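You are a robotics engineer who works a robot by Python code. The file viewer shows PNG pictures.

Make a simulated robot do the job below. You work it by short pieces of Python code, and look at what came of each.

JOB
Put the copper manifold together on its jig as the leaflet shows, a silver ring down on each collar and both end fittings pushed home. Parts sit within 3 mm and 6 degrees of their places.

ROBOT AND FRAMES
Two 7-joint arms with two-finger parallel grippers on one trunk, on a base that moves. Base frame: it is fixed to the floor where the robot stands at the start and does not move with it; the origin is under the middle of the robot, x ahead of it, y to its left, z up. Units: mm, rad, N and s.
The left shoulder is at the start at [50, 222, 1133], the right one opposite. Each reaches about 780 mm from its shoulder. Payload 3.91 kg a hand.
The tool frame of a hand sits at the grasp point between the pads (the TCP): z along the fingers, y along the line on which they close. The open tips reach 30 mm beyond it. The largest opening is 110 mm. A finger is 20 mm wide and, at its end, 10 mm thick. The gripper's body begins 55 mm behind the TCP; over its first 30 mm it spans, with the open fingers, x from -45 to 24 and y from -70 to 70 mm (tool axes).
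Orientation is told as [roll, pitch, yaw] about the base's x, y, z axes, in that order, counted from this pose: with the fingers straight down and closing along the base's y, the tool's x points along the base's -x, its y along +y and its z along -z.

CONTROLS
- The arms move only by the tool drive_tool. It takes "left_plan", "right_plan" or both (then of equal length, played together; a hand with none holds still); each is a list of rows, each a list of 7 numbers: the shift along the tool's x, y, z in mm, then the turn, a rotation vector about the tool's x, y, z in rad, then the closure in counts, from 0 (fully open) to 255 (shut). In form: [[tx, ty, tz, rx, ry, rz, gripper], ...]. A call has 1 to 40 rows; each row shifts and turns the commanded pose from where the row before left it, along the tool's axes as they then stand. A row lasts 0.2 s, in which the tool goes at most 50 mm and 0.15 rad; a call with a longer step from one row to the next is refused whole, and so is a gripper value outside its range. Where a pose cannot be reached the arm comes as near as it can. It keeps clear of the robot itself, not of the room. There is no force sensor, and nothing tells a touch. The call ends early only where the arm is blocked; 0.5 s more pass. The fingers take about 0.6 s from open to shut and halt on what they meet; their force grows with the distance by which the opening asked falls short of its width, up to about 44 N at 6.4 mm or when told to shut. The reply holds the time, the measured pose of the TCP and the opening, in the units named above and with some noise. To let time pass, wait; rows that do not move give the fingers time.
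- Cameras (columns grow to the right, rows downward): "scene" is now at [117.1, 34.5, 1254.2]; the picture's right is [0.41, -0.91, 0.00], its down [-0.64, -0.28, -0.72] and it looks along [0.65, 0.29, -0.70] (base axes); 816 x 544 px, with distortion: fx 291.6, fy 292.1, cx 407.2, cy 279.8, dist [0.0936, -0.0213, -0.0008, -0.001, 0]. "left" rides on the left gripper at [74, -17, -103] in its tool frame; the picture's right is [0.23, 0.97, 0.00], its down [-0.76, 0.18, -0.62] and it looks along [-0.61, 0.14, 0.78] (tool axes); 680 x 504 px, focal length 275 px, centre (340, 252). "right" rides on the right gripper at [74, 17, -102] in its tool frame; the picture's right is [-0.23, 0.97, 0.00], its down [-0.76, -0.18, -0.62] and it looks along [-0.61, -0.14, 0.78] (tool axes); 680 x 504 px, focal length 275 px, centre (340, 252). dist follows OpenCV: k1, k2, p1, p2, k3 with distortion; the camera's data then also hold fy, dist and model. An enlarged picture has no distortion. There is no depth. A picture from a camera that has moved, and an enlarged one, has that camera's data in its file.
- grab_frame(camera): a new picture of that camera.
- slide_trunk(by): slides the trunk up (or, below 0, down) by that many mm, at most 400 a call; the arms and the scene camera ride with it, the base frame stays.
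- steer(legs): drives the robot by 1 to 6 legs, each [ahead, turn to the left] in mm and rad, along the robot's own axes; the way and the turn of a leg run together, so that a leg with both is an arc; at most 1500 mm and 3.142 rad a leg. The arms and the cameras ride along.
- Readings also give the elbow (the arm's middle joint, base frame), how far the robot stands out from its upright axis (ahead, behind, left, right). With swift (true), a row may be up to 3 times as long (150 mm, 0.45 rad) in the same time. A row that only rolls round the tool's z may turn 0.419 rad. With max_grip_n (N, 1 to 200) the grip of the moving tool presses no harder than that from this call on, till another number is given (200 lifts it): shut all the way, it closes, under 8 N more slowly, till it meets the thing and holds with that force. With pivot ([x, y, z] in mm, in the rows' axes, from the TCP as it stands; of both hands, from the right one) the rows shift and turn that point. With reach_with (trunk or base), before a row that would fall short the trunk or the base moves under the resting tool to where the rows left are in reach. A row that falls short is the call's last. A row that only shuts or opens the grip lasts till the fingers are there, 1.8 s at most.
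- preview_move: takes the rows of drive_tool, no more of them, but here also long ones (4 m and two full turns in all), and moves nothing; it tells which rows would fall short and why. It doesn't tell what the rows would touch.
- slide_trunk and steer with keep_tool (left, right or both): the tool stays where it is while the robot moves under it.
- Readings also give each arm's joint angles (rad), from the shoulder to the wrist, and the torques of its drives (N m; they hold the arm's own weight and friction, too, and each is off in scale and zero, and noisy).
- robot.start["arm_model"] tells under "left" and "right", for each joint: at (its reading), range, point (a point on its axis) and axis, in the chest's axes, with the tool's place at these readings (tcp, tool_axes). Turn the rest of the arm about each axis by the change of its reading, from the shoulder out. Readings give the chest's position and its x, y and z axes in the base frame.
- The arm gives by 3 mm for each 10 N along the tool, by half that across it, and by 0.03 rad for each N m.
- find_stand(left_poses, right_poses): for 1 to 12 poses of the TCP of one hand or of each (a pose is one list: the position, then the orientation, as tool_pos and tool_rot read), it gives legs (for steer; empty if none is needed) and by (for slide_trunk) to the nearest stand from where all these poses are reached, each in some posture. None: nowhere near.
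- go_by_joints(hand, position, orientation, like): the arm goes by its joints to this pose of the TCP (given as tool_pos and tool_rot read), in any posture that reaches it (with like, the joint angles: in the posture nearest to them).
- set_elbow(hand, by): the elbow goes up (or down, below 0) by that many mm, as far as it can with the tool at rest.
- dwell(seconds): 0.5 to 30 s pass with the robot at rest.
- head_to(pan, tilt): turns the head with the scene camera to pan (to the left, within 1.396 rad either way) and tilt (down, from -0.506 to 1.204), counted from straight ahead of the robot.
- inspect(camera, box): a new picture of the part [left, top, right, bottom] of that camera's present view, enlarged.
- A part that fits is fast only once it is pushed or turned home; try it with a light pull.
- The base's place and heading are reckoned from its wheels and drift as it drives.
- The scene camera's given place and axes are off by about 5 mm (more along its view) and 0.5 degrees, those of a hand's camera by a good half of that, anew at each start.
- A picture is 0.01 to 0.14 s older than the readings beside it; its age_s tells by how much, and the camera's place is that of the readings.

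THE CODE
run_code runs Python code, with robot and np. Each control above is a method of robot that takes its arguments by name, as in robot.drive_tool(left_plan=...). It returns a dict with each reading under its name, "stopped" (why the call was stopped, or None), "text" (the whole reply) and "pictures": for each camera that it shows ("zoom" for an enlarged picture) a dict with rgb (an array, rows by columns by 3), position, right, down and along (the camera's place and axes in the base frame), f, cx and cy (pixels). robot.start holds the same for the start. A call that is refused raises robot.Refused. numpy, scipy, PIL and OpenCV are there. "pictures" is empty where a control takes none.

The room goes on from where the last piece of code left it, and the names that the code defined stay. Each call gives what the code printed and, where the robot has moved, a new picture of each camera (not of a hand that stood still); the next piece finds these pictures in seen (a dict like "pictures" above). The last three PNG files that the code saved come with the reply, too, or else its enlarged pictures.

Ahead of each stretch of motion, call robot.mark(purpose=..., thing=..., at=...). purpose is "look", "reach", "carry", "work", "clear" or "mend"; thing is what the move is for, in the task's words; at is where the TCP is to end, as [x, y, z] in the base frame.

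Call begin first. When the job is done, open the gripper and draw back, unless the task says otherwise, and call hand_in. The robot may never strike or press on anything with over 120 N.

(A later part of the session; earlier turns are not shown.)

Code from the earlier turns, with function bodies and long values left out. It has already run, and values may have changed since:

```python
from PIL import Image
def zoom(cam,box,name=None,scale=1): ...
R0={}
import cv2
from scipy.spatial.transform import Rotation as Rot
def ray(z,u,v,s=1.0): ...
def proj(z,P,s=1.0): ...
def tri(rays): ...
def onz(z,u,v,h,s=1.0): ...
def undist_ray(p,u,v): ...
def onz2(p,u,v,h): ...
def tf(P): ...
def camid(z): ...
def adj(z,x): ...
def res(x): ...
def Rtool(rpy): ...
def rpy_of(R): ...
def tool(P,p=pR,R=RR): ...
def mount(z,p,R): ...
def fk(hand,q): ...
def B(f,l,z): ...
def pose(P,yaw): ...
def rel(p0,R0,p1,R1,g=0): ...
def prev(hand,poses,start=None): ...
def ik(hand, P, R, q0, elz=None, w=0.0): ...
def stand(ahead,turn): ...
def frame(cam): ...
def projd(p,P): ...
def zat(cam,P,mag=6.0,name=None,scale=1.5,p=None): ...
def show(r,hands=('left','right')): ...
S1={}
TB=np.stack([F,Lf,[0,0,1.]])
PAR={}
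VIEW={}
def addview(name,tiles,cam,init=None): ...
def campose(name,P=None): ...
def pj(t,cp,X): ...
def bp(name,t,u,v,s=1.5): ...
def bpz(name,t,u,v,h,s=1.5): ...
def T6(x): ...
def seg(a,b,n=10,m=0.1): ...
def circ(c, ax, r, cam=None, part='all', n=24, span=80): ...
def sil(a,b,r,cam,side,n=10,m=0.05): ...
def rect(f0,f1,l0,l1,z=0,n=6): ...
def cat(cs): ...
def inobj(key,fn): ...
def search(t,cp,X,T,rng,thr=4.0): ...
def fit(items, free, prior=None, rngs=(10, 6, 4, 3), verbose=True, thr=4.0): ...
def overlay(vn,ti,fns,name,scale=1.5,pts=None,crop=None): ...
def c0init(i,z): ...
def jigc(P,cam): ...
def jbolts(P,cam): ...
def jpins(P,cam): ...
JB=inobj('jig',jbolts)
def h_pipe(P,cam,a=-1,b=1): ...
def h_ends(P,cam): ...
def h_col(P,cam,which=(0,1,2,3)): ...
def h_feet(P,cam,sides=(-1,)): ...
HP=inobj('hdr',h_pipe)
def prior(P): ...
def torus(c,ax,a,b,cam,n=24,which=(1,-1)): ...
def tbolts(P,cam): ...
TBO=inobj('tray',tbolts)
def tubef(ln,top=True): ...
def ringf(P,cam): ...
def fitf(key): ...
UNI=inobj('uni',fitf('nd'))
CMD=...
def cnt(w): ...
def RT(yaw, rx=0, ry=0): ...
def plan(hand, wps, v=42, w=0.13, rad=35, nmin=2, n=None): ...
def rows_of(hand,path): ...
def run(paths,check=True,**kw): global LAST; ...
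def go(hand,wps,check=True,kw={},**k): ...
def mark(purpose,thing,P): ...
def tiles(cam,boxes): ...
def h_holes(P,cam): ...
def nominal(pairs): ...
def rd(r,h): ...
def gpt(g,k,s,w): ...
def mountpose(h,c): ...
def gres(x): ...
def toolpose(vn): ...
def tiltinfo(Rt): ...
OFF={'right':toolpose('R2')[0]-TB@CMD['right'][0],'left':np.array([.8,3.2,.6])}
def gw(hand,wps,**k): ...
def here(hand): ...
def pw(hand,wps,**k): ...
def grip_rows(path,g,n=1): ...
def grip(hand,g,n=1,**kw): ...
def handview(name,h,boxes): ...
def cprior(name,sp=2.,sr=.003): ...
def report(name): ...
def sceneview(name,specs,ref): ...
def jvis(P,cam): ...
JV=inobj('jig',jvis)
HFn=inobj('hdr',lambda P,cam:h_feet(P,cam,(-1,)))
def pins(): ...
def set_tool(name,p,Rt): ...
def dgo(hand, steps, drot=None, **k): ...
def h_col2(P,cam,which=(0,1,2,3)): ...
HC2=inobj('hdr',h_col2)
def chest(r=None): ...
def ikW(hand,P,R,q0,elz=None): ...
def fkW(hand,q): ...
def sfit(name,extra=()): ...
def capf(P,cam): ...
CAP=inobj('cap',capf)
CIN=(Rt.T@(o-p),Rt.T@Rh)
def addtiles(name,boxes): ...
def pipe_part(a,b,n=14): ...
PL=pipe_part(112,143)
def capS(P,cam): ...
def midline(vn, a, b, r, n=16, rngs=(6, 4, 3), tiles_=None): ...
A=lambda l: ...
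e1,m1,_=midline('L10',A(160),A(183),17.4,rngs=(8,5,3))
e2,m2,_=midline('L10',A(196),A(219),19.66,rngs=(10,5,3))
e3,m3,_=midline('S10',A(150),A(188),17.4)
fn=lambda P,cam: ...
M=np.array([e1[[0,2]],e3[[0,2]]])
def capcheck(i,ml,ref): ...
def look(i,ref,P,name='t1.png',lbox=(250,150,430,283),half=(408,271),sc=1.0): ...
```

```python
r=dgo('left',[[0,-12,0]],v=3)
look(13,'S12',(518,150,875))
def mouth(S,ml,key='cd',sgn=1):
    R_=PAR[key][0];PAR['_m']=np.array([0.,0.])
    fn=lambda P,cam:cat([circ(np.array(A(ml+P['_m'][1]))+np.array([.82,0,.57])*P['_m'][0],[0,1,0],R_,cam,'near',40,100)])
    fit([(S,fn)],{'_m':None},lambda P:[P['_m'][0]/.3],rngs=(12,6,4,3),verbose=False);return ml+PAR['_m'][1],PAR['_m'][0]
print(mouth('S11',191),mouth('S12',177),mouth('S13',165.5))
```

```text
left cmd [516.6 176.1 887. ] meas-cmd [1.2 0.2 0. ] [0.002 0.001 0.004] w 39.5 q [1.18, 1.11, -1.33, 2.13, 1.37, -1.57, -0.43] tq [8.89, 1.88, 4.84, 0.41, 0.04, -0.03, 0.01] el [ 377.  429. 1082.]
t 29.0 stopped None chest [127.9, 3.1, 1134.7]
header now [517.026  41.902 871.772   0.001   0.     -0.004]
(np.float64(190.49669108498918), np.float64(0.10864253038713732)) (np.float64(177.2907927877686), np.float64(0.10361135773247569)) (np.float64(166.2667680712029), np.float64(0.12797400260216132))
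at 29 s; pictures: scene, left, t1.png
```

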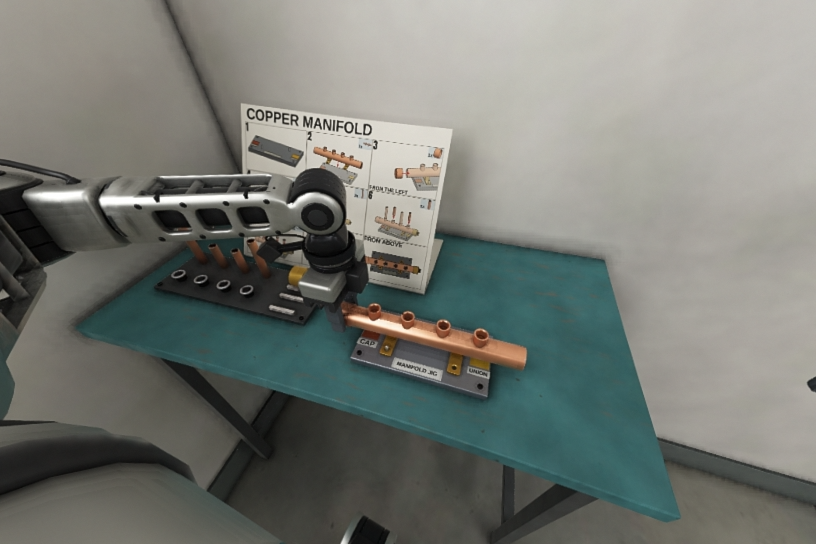

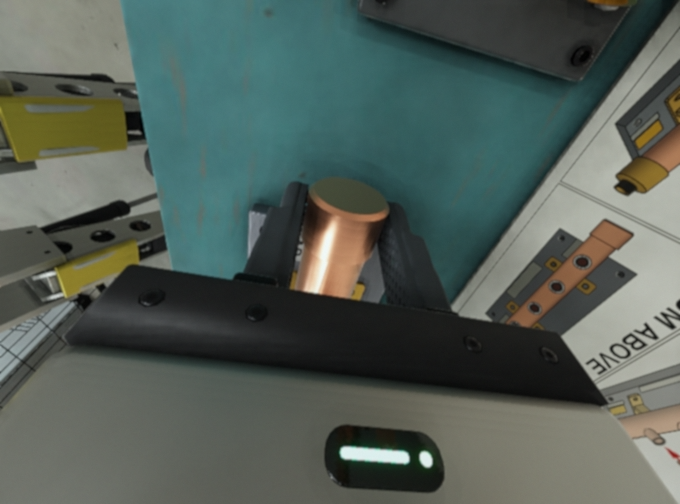

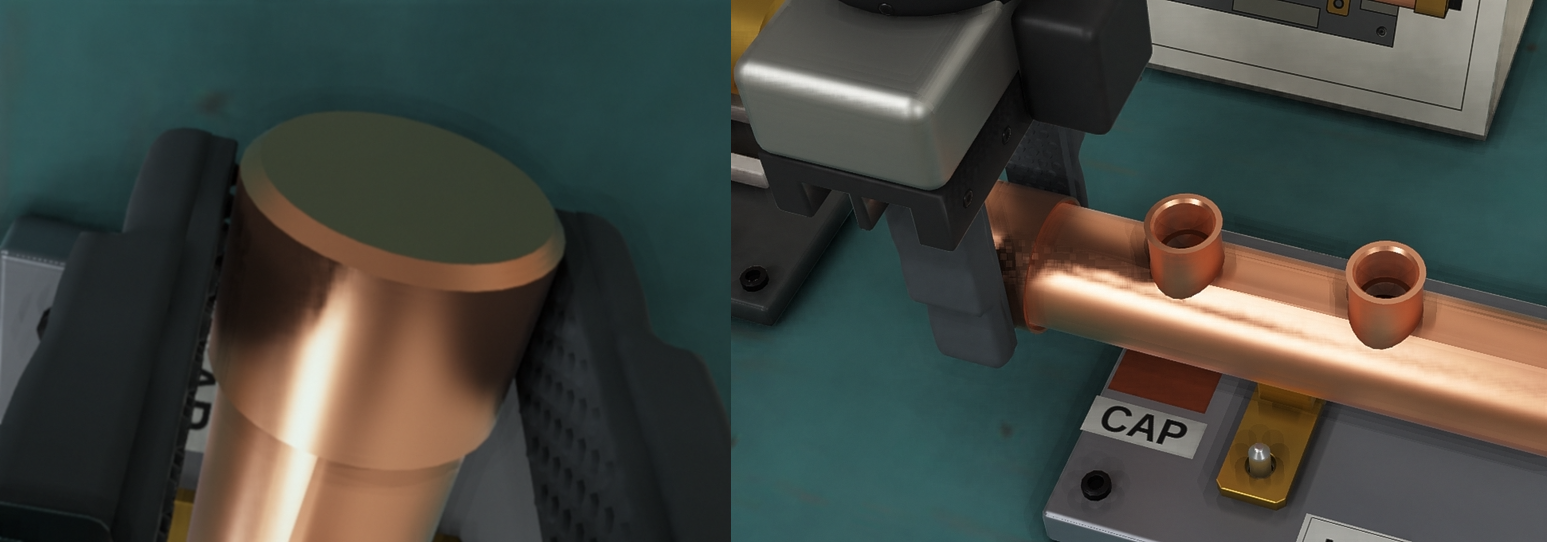

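```python
r=dgo('left',[[0,-4,0]],v=2)
look(14,'S13',(518,150,875))
print(mouth('S14',165))
```

```text
left cmd [516.6 172.1 887. ] meas-cmd [-0.1  1.3  0.6] [0.004 0.001 0.004] w 39.5 q [1.19, 1.1, -1.33, 2.13, 1.37, -1.57, -0.42] tq [9.01, -0.02, 5.15, 0.95, 0.27, 0.9, 0.05] el [ 379.  426. 1079.]
t 29.8 stopped None chest [127.7, 3.4, 1134.8]
header now [516.912  41.211 871.801   0.001   0.      0.   ]
(np.float64(164.36087329520421), np.float64(-0.6251764285388665))
at 30 s; pictures: scene, t1.png
```

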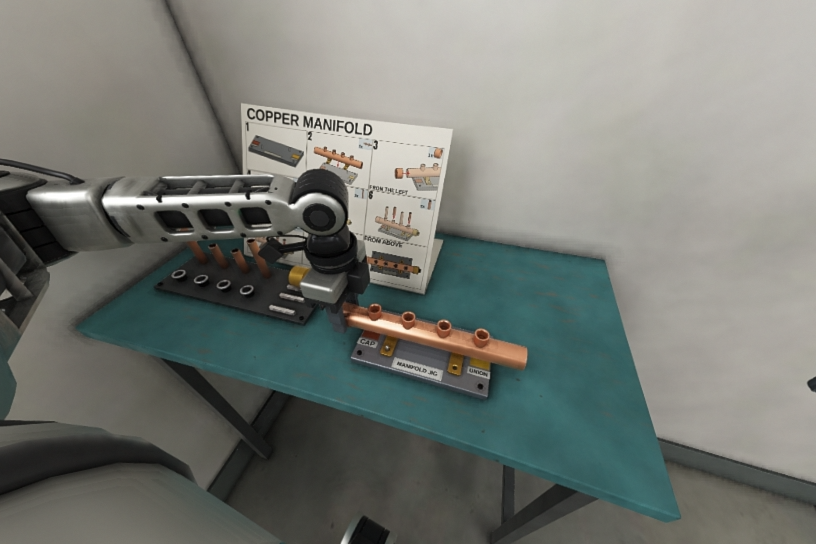

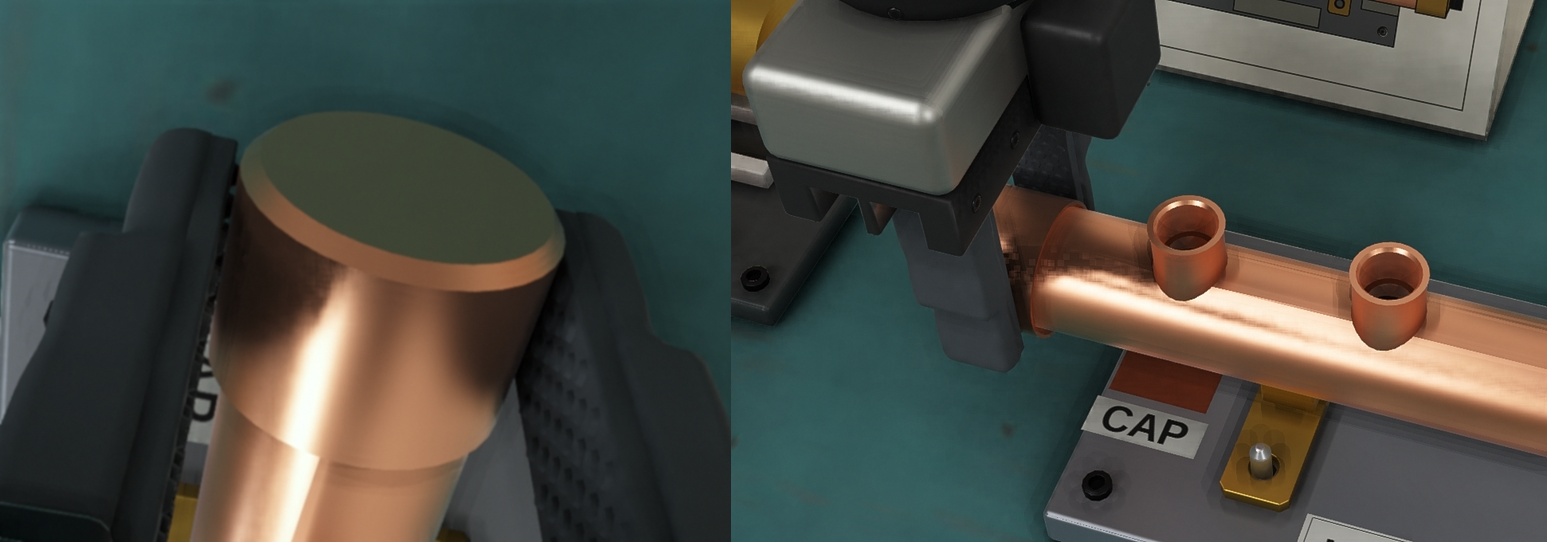

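```python
r=dgo('left',[[0,-4.5,0]],v=2)
look(15,'S14',(518,150,875))
print(mouth('S15',164.3))
```

```text
left cmd [516.6 167.6 887. ] meas-cmd [-0.   5.6  0.6] [0.01  0.003 0.007] w 39.5 q [1.19, 1.09, -1.34, 2.13, 1.36, -1.59, -0.41] tq [9.33, -3.66, 5.73, 2.51, 0.81, 2.99, 0.09] el [ 382.  429. 1082.]
t 30.9 stopped None chest [127.2, 5.5, 1135.9]
header now [516.952  41.176 871.726   0.002   0.      0.001]
(np.float64(164.2618397599335), np.float64(-0.5502734527729023))
at 31 s; pictures: scene, t1.png
```

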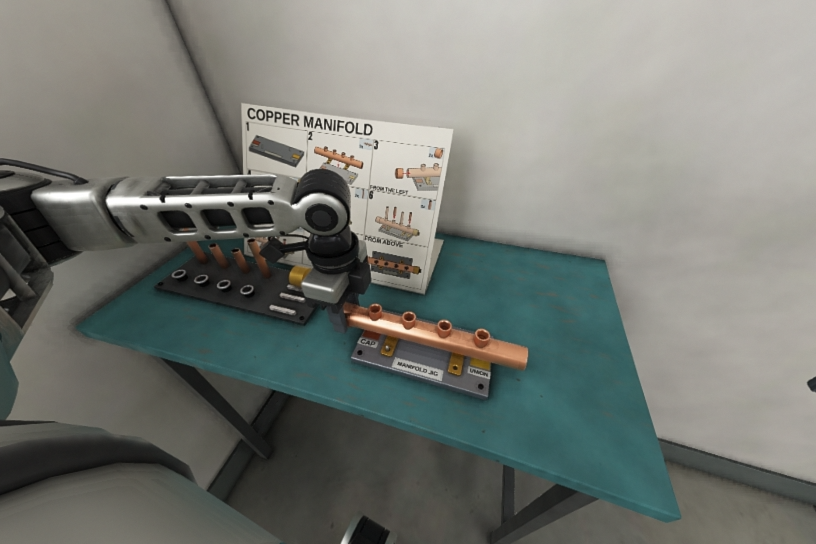

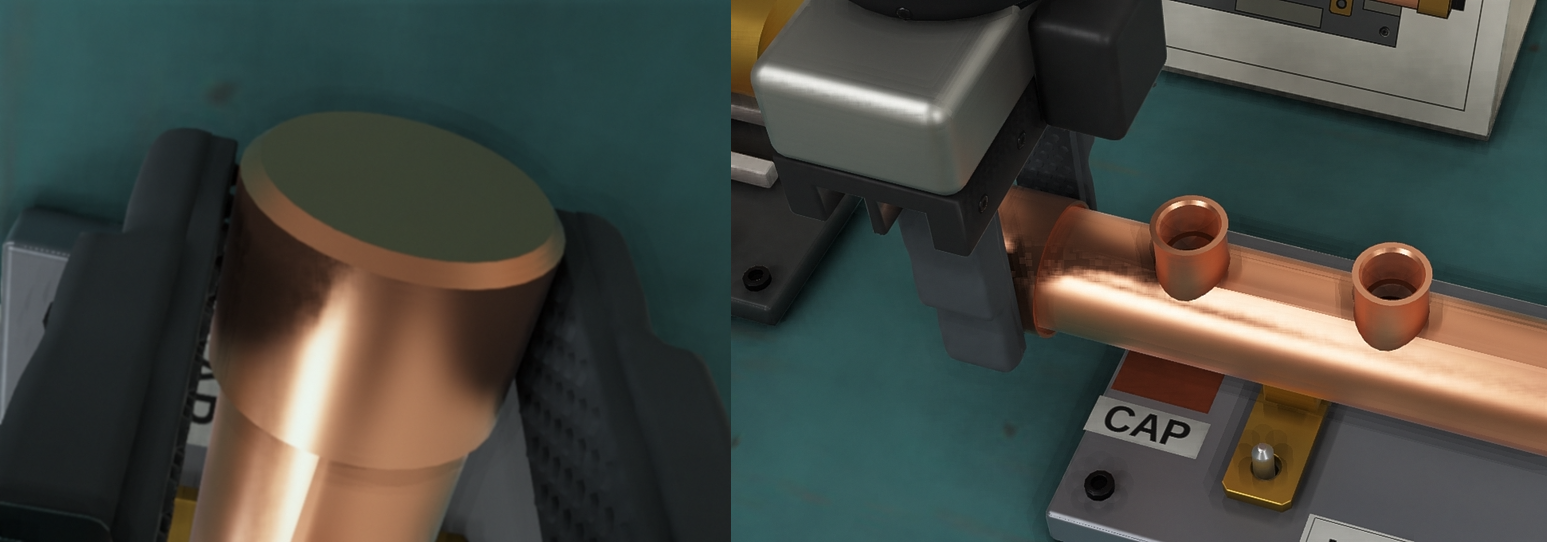

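```python
r=dgo('left',[[0,9.8,0]],v=3)
look(16,'S15',(518,150,875))
print(mouth('S16',166))
```

```text
left cmd [516.6 177.4 887. ] meas-cmd [ 0.9 -0.3 -0.5] [-0.     0.001  0.004] w 39.5 q [1.18, 1.11, -1.33, 2.13, 1.37, -1.57, -0.43] tq [8.5, 2.96, 5.03, 0.38, -0.1, -0.02, -0.04] el [ 379.  430. 1082.]
t 32.4 stopped None chest [127.6, 4.3, 1132.6]
header now [516.875  41.398 871.844   0.      0.     -0.005]
(np.float64(166.57445069041512), np.float64(0.49554600304069935))
at 32 s; pictures: scene, t1.png
```

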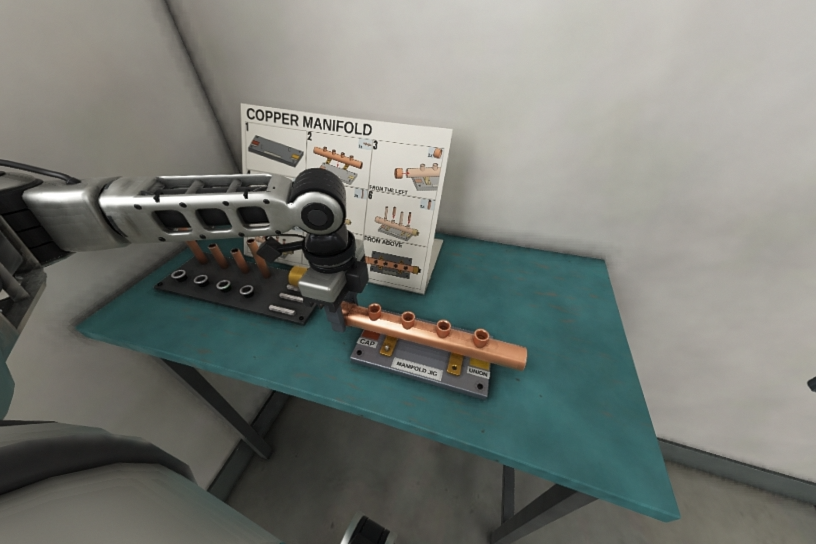

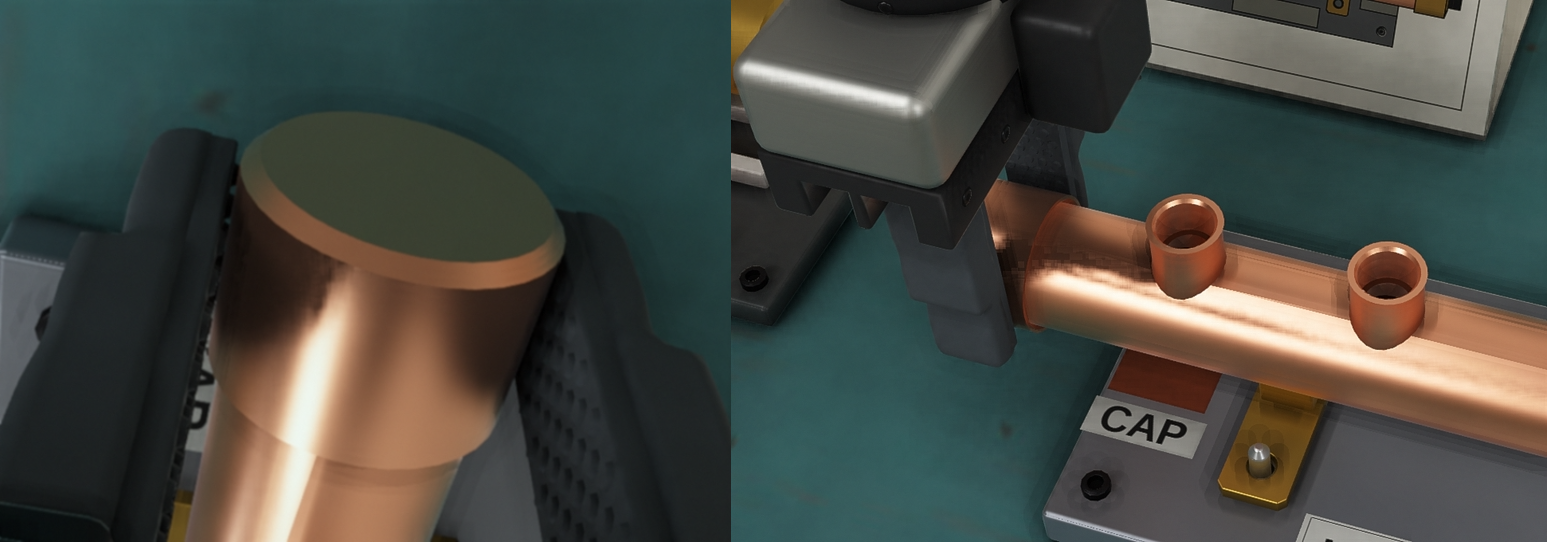

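```python
zz=zoom('scene',[355,240,430,290],'t1.png',1.5);print(zz['f'],zz['cx'],zz['cy'])
zl=zoom('left',[490,205,650,335],'t2.png',1.5)
a=S1['fit']['rgb'][220:410,220:420];b=R0['fit']['rgb'][90:280,180:380]
c=np.hstack([a,b]);c=np.clip((c.astype(float)-30)*1.4,0,255).astype(np.uint8)
Image.fromarray(c).resize((1400,665),Image.LANCZOS).save('t3.png')
```

```text
3173.2 567.2 431.4
at 32 s; pictures: t1.png, t2.png, t3.png
```

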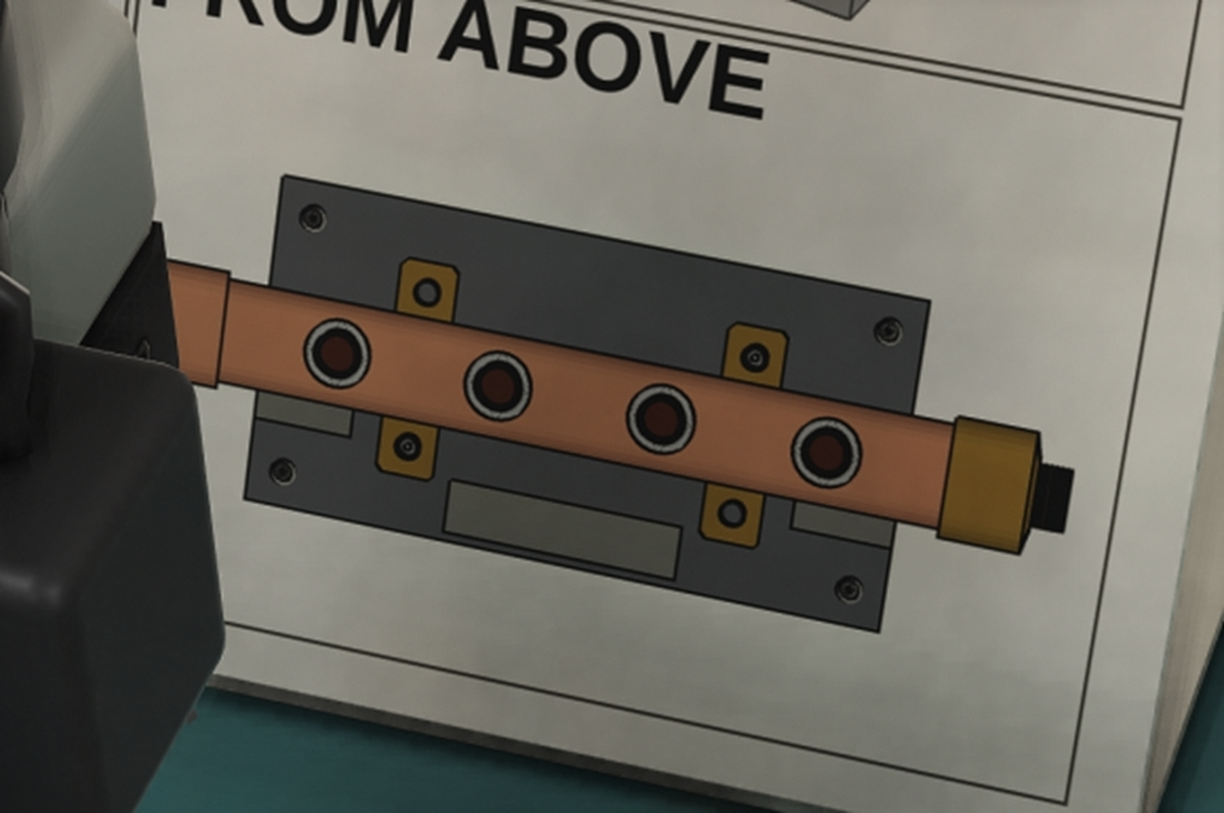

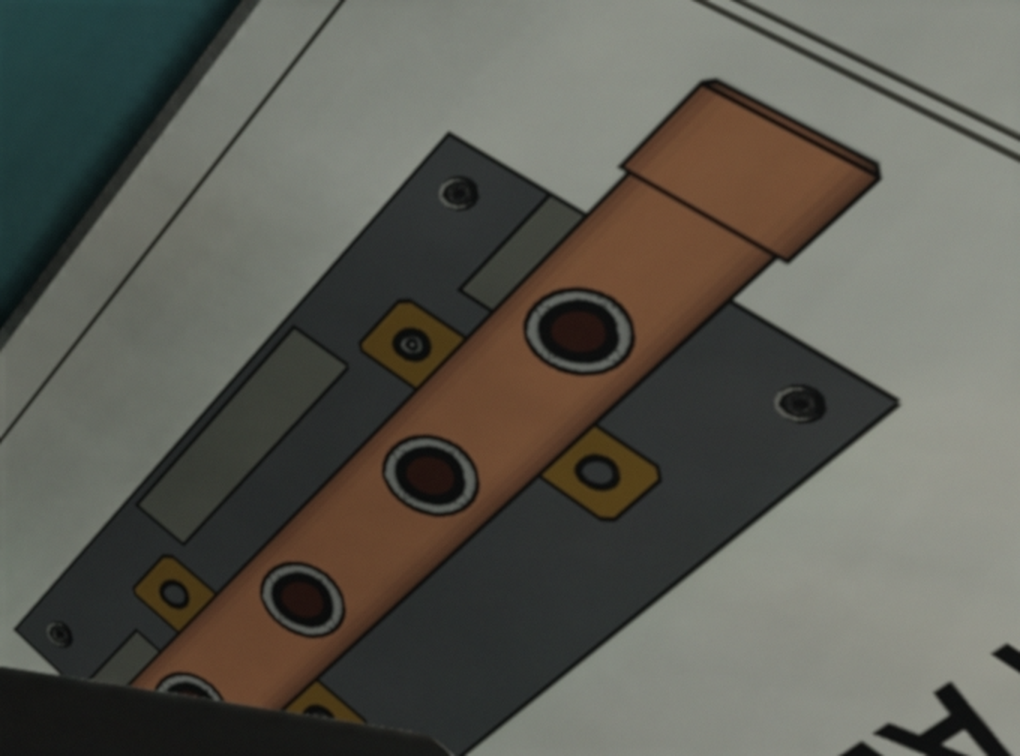

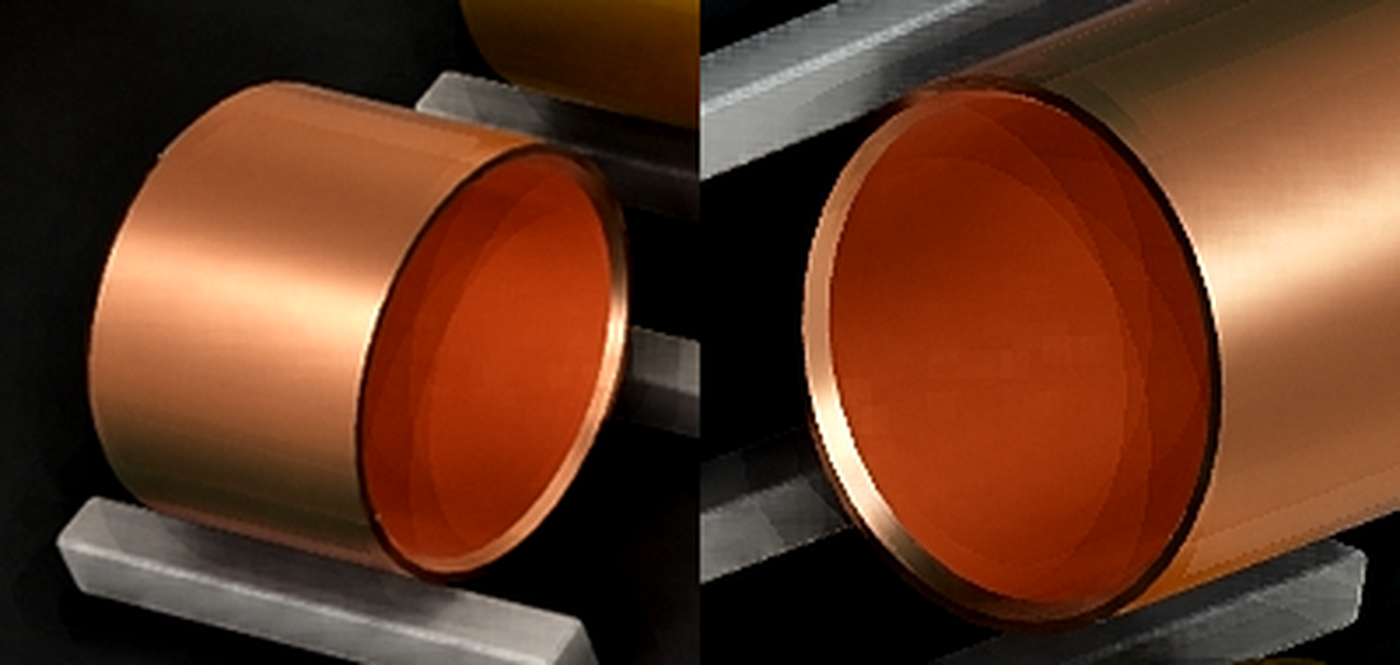

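```python
d=PAR['jd'];pc=PAR['hd'][2]
src=np.array([(313,218),(888,331),(848,590),(283,471),(337,354),(498,386),(661,419),(826,453)],float)
dst=np.array([(d[10],d[11]),(-d[10],d[11]),(-d[10],-d[11]),(d[10],-d[11])]+[((1.5-i)*pc,0) for i in range(4)])
Hh,_=cv2.findHomography(src,dst);tr=lambda p:cv2.perspectiveTransform(np.array([p],float),Hh)[0]
print((tr(src)-dst).round(2));print('cap mouth',tr([(231,271),(217,387)]),'union mouth',tr([(958,417),(938,538)]),'union shoulder',tr([(1039,432),(1020,553)]),'tip',tr([(1074,468),(1064,533)]))
src=np.array([(458,192),(800,403),(58,634),(579,331),(430,475),(303,599),(412,344),(597,471),(174,594)],float)
dst=np.array([(d[10],-d[11]),(d[10],d[11]),(-d[10],-d[11]),(1.5*pc,0),(.5*pc,0),(-.5*pc,0),(55.6,-26),(55.6,26),(-55.6,-26)])
Hh,_=cv2.findHomography(src,dst);print((tr(src)-dst).round(2));print('cap mouth',tr([(621,167),(787,262)]),'shoulder',tr([(703,83),(880,179)]),'end',tr([(717,80),(878,164)]))
```

```text
[[-0.09 -0.03]
 [ 0.08  0.02]
 [ 0.08 -0.09]
 [-0.09  0.09]
 [ 0.27 -0.16]
 [-0.02  0.08]
 [-0.14  0.12]
 [-0.08 -0.03]]
cap mouth [[123.334  20.094]
 [123.602 -19.213]] union mouth [[-124.001   19.962]
 [-123.776  -19.974]] union shoulder [[-150.431   20.348]
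 [-150.723  -19.361]] tip [[-163.337   11.193]
 [-163.61   -10.085]]
[[-0.13 -0.15]
 [-0.04  0.08]
 [ 0.05 -0.2 ]
 [ 0.18  0.08]
 [-0.11 -0.02]
 [-0.05  0.12]
 [ 0.1   0.21]
 [ 0.01 -0.32]
 [-0.02  0.19]]
cap mouth [[123.493 -19.211]
 [123.597  19.761]] shoulder [[149.44  -19.14 ]
 [149.104  20.002]] end [[151.472 -17.45 ]
 [151.677  17.583]]
at 32 s; pictures: none, as the robot has not moved
```

```python
r=dgo('left',[[0,-17.5,0]],v=3.5)
look(17,'S16',(518,150,875))
print(mouth('S17',164.3))
```

```text
left cmd [516.6 159.9 887. ] meas-cmd [ 0.1  9.6 -2.2] [0.027 0.001 0.004] w 39.7 q [1.19, 1.06, -1.34, 2.13, 1.35, -1.61, -0.39] tq [9.86, -7.02, 6.58, 3.58, 1.28, 4.87, 0.19] el [ 387.  419. 1077.]
t 34.1 stopped None chest [127.2, 7.3, 1134.7]
header now [516.876  41.141 871.599   0.002   0.      0.   ]
(np.float64(164.13117662750406), np.float64(-0.4137449846162174))
at 34 s; pictures: scene, left, t1.png
```

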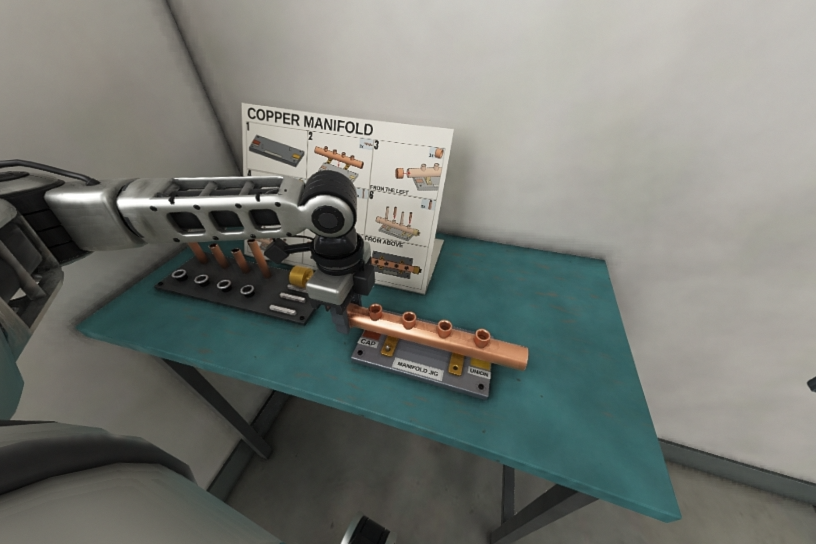

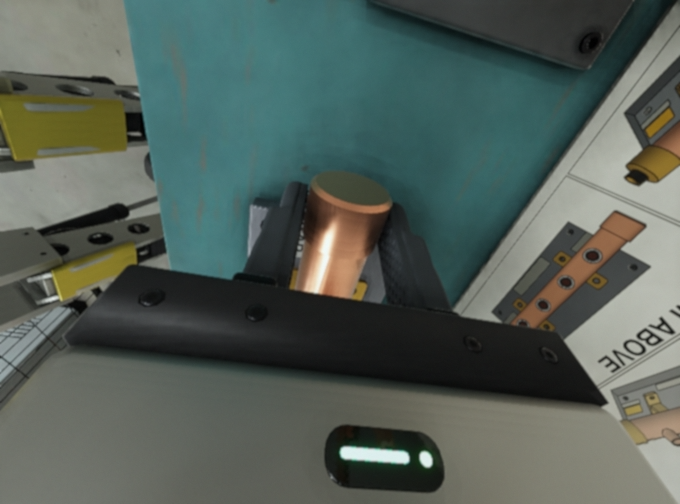

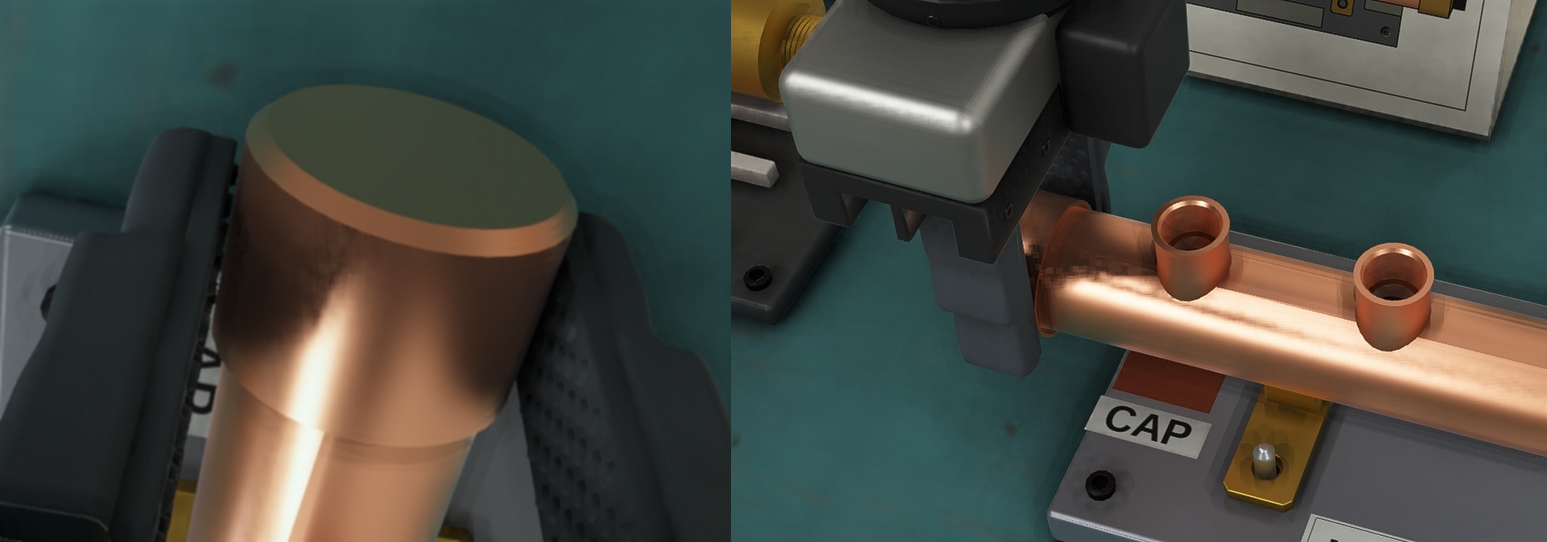

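```python
def inhand(name,key,FN,init,boxes,rngs=(24,14,8,4,3),free=[0,1,2,3,5]):
    handview(name,'left',boxes);p,Rt=toolpose(name);keep=PAR[key].copy()
    PAR[key]=np.r_[p+Rt@init[0],Rot.from_matrix(Rt@init[1]).as_rotvec()]
    fit([(name,FN)],{key:free},rngs=rngs);o,Rh=T6(PAR[key]);im=overlay(name,0,[FN],None,1.0);PAR[key]=keep
    return (Rt.T@(o-p),Rt.T@Rh),im
c2,im=inhand('L17','cap',CAP,(CIN[0]+[3.8,0,-1.],Rot.from_rotvec([0,.02,0]).as_matrix()@CIN[1]),[[250,140,430,273]])
print(c2[0],c2[1][:,1],'was',CIN[0],CIN[1][:,1]);Image.fromarray(im).save('t1.png')
```

```text
L17 n55 med0.22
[-9.446  0.038 17.212] [1.    0.009 0.026] was [-13.372  -0.082  17.899] [1.    0.007 0.001]
at 34 s; pictures: t1.png
```

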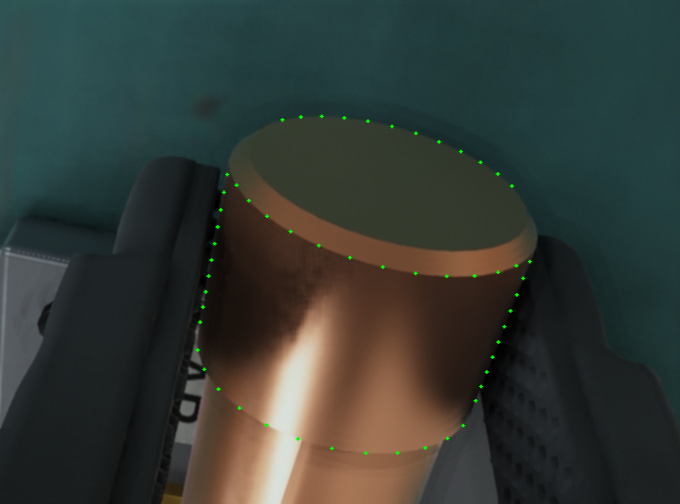

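```python
r=dgo('left',[[0,13.3,-.5]],v=3.5)
look(18,'S17',(518,150,875))
print(mouth('S18',166))
```

```text
left cmd [516.6 173.2 886.5] meas-cmd [ 0.5 -1.  -0.2] [ 0.003 -0.003  0.005] w 39.8 q [1.18, 1.1, -1.33, 2.13, 1.36, -1.57, -0.42] tq [7.73, 2.96, 4.26, 0.79, 0.06, -0.14, -0.04] el [ 379.  427. 1079.]
t 35.6 stopped None chest [127.9, 3.8, 1134.6]
header now [516.872  41.446 871.805   0.      0.     -0.006]
(np.float64(167.28608494901587), np.float64(0.6436069485458755))
at 36 s; pictures: scene, left, t1.png
```

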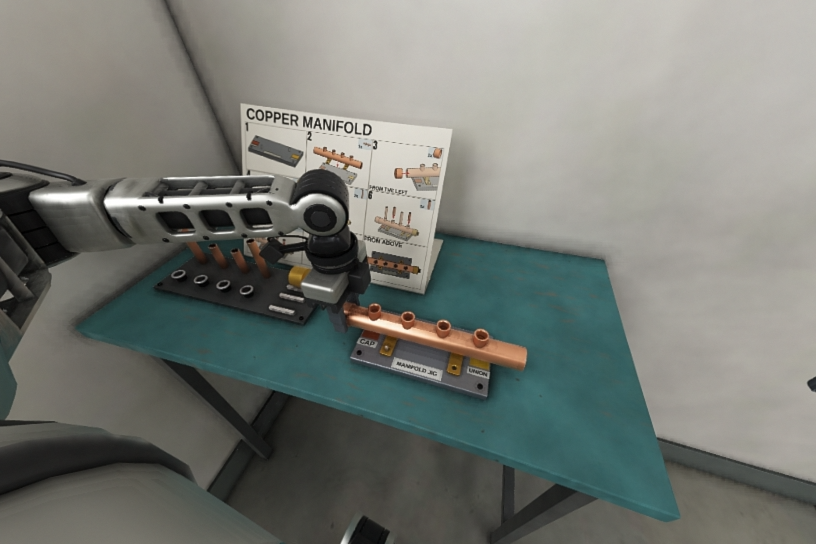

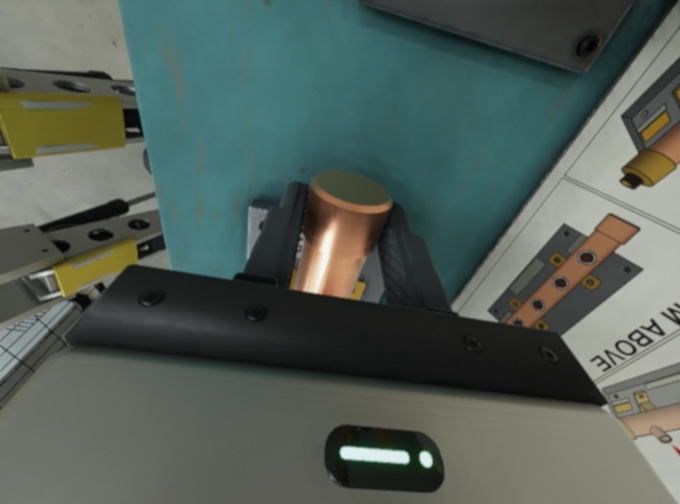

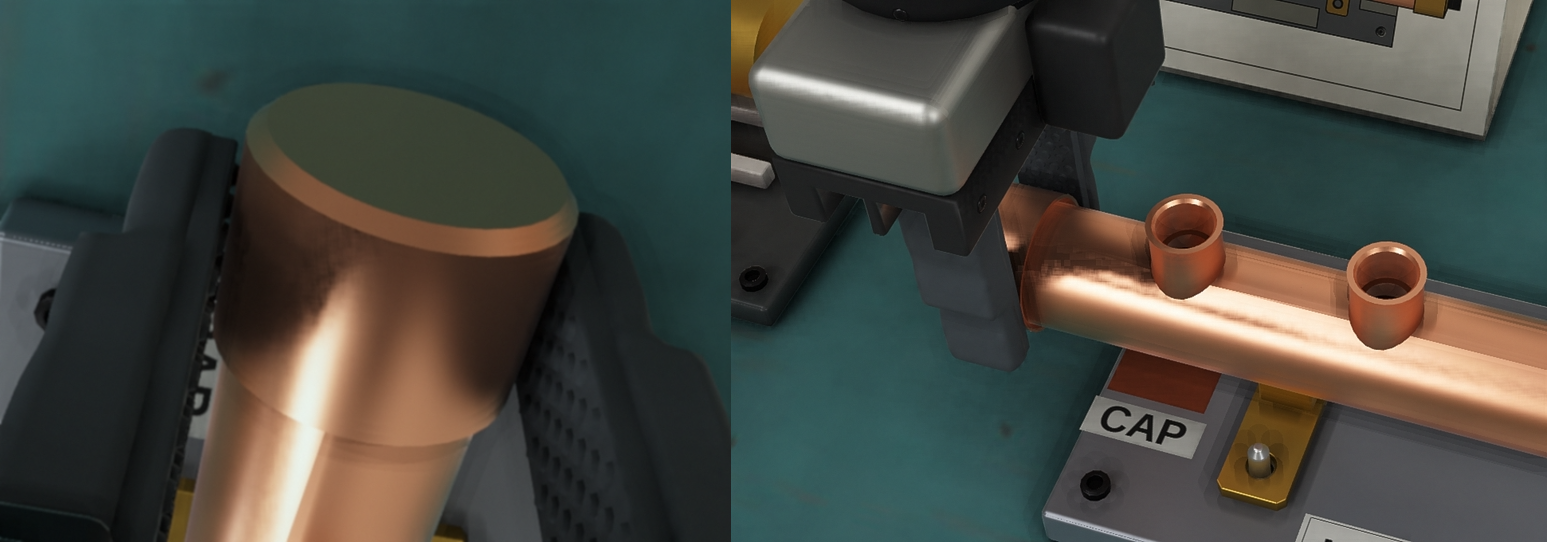

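```python
mark('work','copper end cap',[517.3,173.5,889])
r=dgo('left',[[0,-5.5,0]],v=2.5)
look(19,'S18',(518,150,875));print(mouth('S19',164.3))
```

```text
left cmd [516.6 167.7 886.5] meas-cmd [-0.1  2.6  0.7] [0.008 0.002 0.006] w 39.8 q [1.18, 1.08, -1.33, 2.13, 1.36, -1.59, -0.41] tq [9.44, -0.62, 5.13, 1.23, 0.21, 1.49, 0.05] el [ 383.  425. 1078.]
t 36.7 stopped None chest [128.5, 5.9, 1135.1]
header now [516.9    41.29  871.812   0.      0.     -0.003]
(np.float64(164.7000633998616), np.float64(0.04971972773861702))
at 37 s; pictures: scene, t1.png
```

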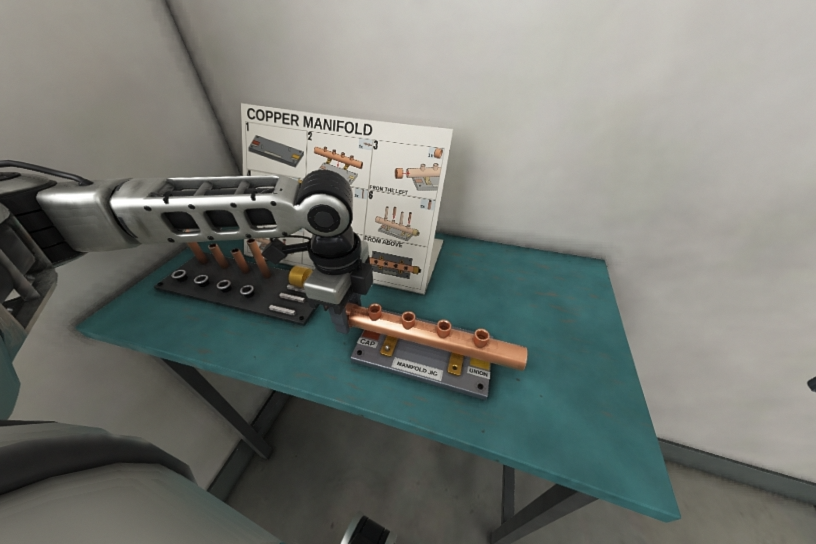

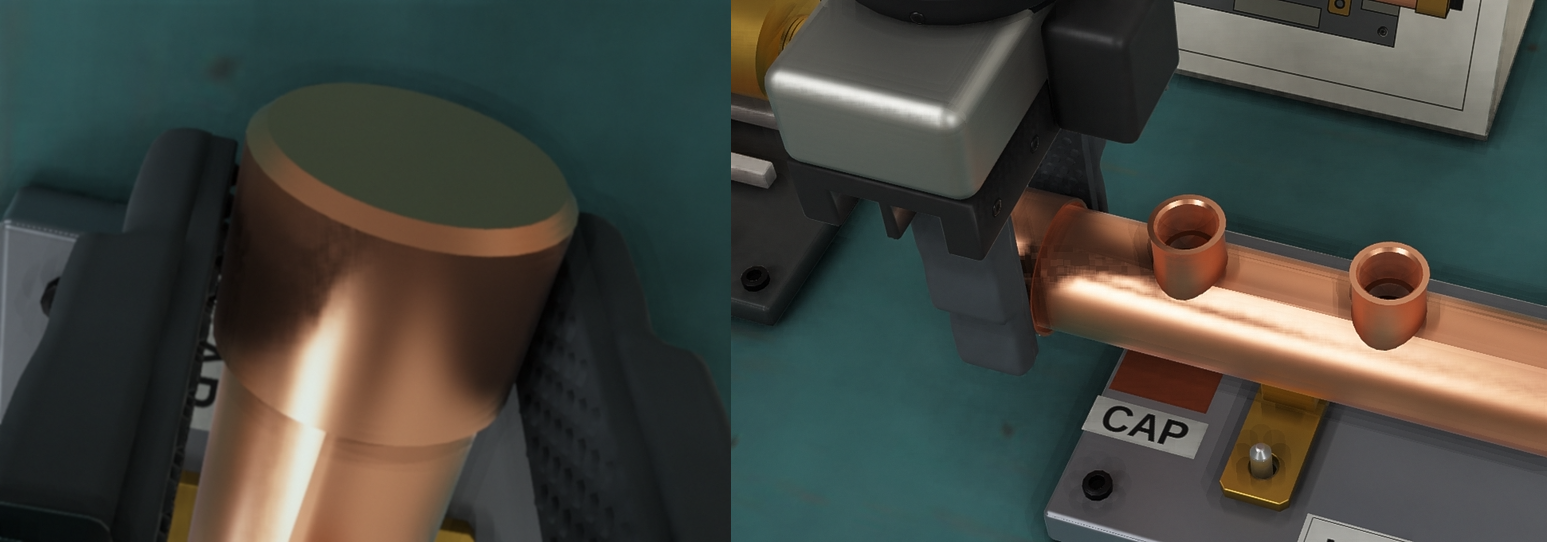

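```python
mark('clear','copper end cap',[520,180,935])
OFF['left']=np.array([1.3,3.2,.5])
p,R,g=CMD['left'];r=run({'left':[(p,R,cnt(54))]},False)
mark('reach','brass union',[590,310.2,872.3])
h=here('left')
pa=pw('left',[([h[0],h[1],937],None,None),([590,310.2,937],RT(-np.pi/2),None),([590,310.2,872.3],None,None)],v=28,rad=24)
print([round(float(np.linalg.norm(x[:3])),1) for x in rows_of('left',pa)])
r=run({'left':grip_rows(pa,255)})
handview('L20','left',[[250,140,430,273],[290,180,400,262],[180,0,340,118]])
sceneview('S20',[((505,42,850),5),((518,150,880),6),((518,-70,880),6),((560,310,850),6)],'S19')
fit([('S20',f) for f in(JV,JB,TBO)],{'c_S20':None},cprior('S20',1.,.0007),rngs=(10,6,4,3),verbose=False)
fit([('S20',f) for f in(HP,HC2,HFn)],{'hdr':[0,1,5]},rngs=(6,4,3));print('header',PAR['hdr'])
PAR['cap']=np.array([517.3,165,871.5,0,0,0.]);fit([('S20',CAP)],{'cap':[1,2,3]},rngs=(8,4,3));print('cap',PAR['cap'])
Image.fromarray(np.hstack([overlay('L20',0,[UNI],None,542/504),overlay('S20',1,[CAP],None,1.0)])).save('t1.png')
```

```text
left cmd [516.6 167.7 886.5] meas-cmd [ 1.3  0.3 -0.3] [ 0.004  0.001 -0.003] w 53.9 q [1.18, 1.07, -1.33, 2.13, 1.36, -1.58, -0.41] tq [8.39, 2.74, 5.06, 0.81, 0.05, 0.06, -0.06] el [ 387.  425. 1078.]
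t 37.4 stopped None chest [128.7, 5.5, 1135.0]
[6.1, 18.2, 22.0, 23.4, 27.9, 27.9, 27.9, 27.1, 19.8, 26.6, 18.2, 6.1]
left cmd [588.7 307.  871.8] meas-cmd [0.4 0.6 1.6] [ 0.001  0.001 -0.   ] w 40.0 q [1.18, 1.26, -1.33, 1.74, 1.43, -1.47, -0.97] tq [8.66, 3.37, 5.43, 0.3, -0.09, -0.01, 0.01] el [ 341.  454. 1097.]
t 40.7 stopped None chest [128.8, 5.9, 1131.9]
S20 n83 med0.06 | S20 n159 med0.20 | S20 n60 med0.37
header [516.96   41.331 871.758   0.      0.     -0.003]
S20 n80 med0.13
cap [517.3   164.748 871.478   0.01    0.      0.   ]
at 41 s; pictures: scene, left, t1.png
```

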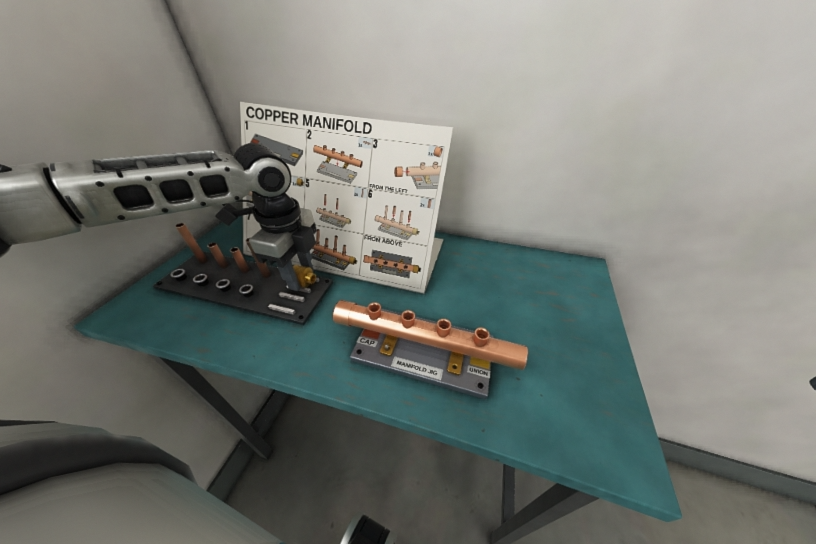

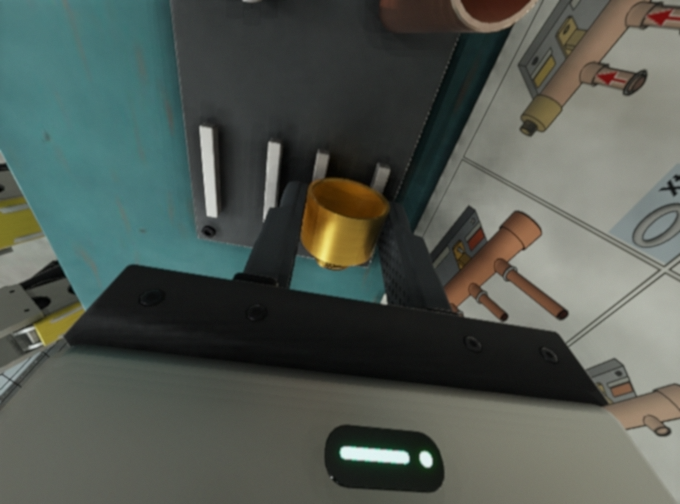

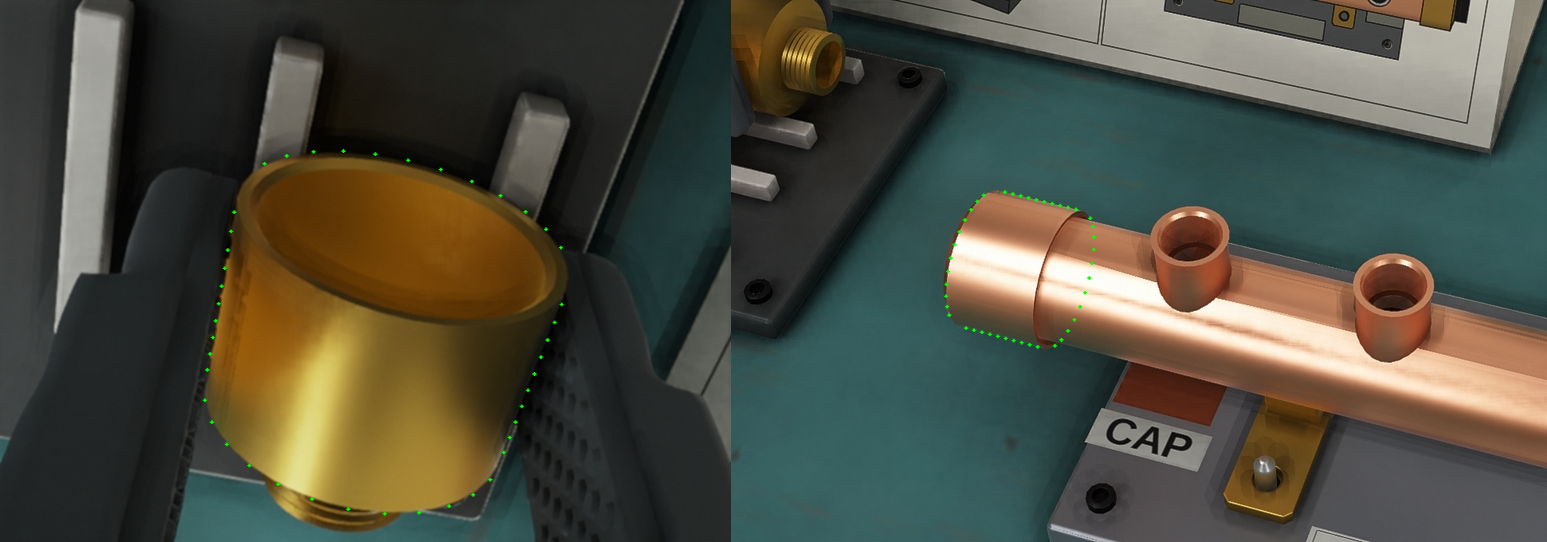

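```python
def unif(P,cam):
    d=P['nd'];cs=[sil([0,0,0],[0,d[1],0],d[0],cam,k,10,.08) for k in(1,-1)]
    cs.append(circ([0,0,0],[0,1,0],d[0],cam,'near',14,75))
    if cam[1]<0: cs.append(circ([0,0,0],[0,1,0],d[0],cam,'far',12,70))
    cs.append(circ([0,d[1],0],[0,1,0],d[0],cam,'near',12,70));return cs
UNI2=inobj('uni',unif)
p,Rt=toolpose('L20');o,Rh=T6(PAR['uni'])
UIN,im=inhand('L20b','uni',UNI2,(Rt.T@(o-p),Rt.T@Rh),[[250,140,430,273],[290,170,400,252]],rngs=(10,5,3));print(UIN[0],UIN[1][:,1])
def AX(l): 
    o,R=T6(PAR['hdr']);return o+R@[0,l-o[1],0]
endR=PAR['hdr'][1]-PAR['hd'][0];tgt=AX(endR-4.5)-(TB@RT(-np.pi/2-.003))@UIN[0];print(endR,tgt)
OFF['left']=np.array([1.0,3.0,1.5])
mark('carry','brass union',tgt)
r=gw('left',[([590,310,958],None,None),([tgt[0],tgt[1]-16,958],RT(-np.pi/2-.003),None),([tgt[0],tgt[1]-14,tgt[2]],None,None),(tgt,None,None)],v=36,rad=22)
```

```text
Traceback (most recent call last):
  File "code48", line 5, in inhand
    fit([(name,FN)],{key:free},rngs=rngs);o,Rh=T6(PAR[key]);im=overlay(name,0,[FN],None,1.0);PAR[key]=keep
    ~~~^^^^^^^^^^^^^^^^^^^^^^^^^^^^^^^^^^
  File "code17", line 82, in fit
    s=least_squares(r,x0,x_scale='jac',max_nfev=15);PAR.update(unpack(s.x))
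  File "code17", line 79, in r
    P=unpack(x);e=np.concatenate(rs(P));e=np.sign(e)*c*np.sqrt(np.log1p((e/c)**2))
                                 ~~^^^
  File "code17", line 75, in rs
    out.append(np.concatenate([((pj(t,cp,X[ok])-q)*n).sum(1) for t,ok,q,n in m]))
                                         ~^^^^
IndexError: boolean index did not match indexed array along axis 0; size of axis is 46 but size of corresponding boolean axis is 58
at 41 s; pictures: 284_zoom.png, 285_zoom.png
```

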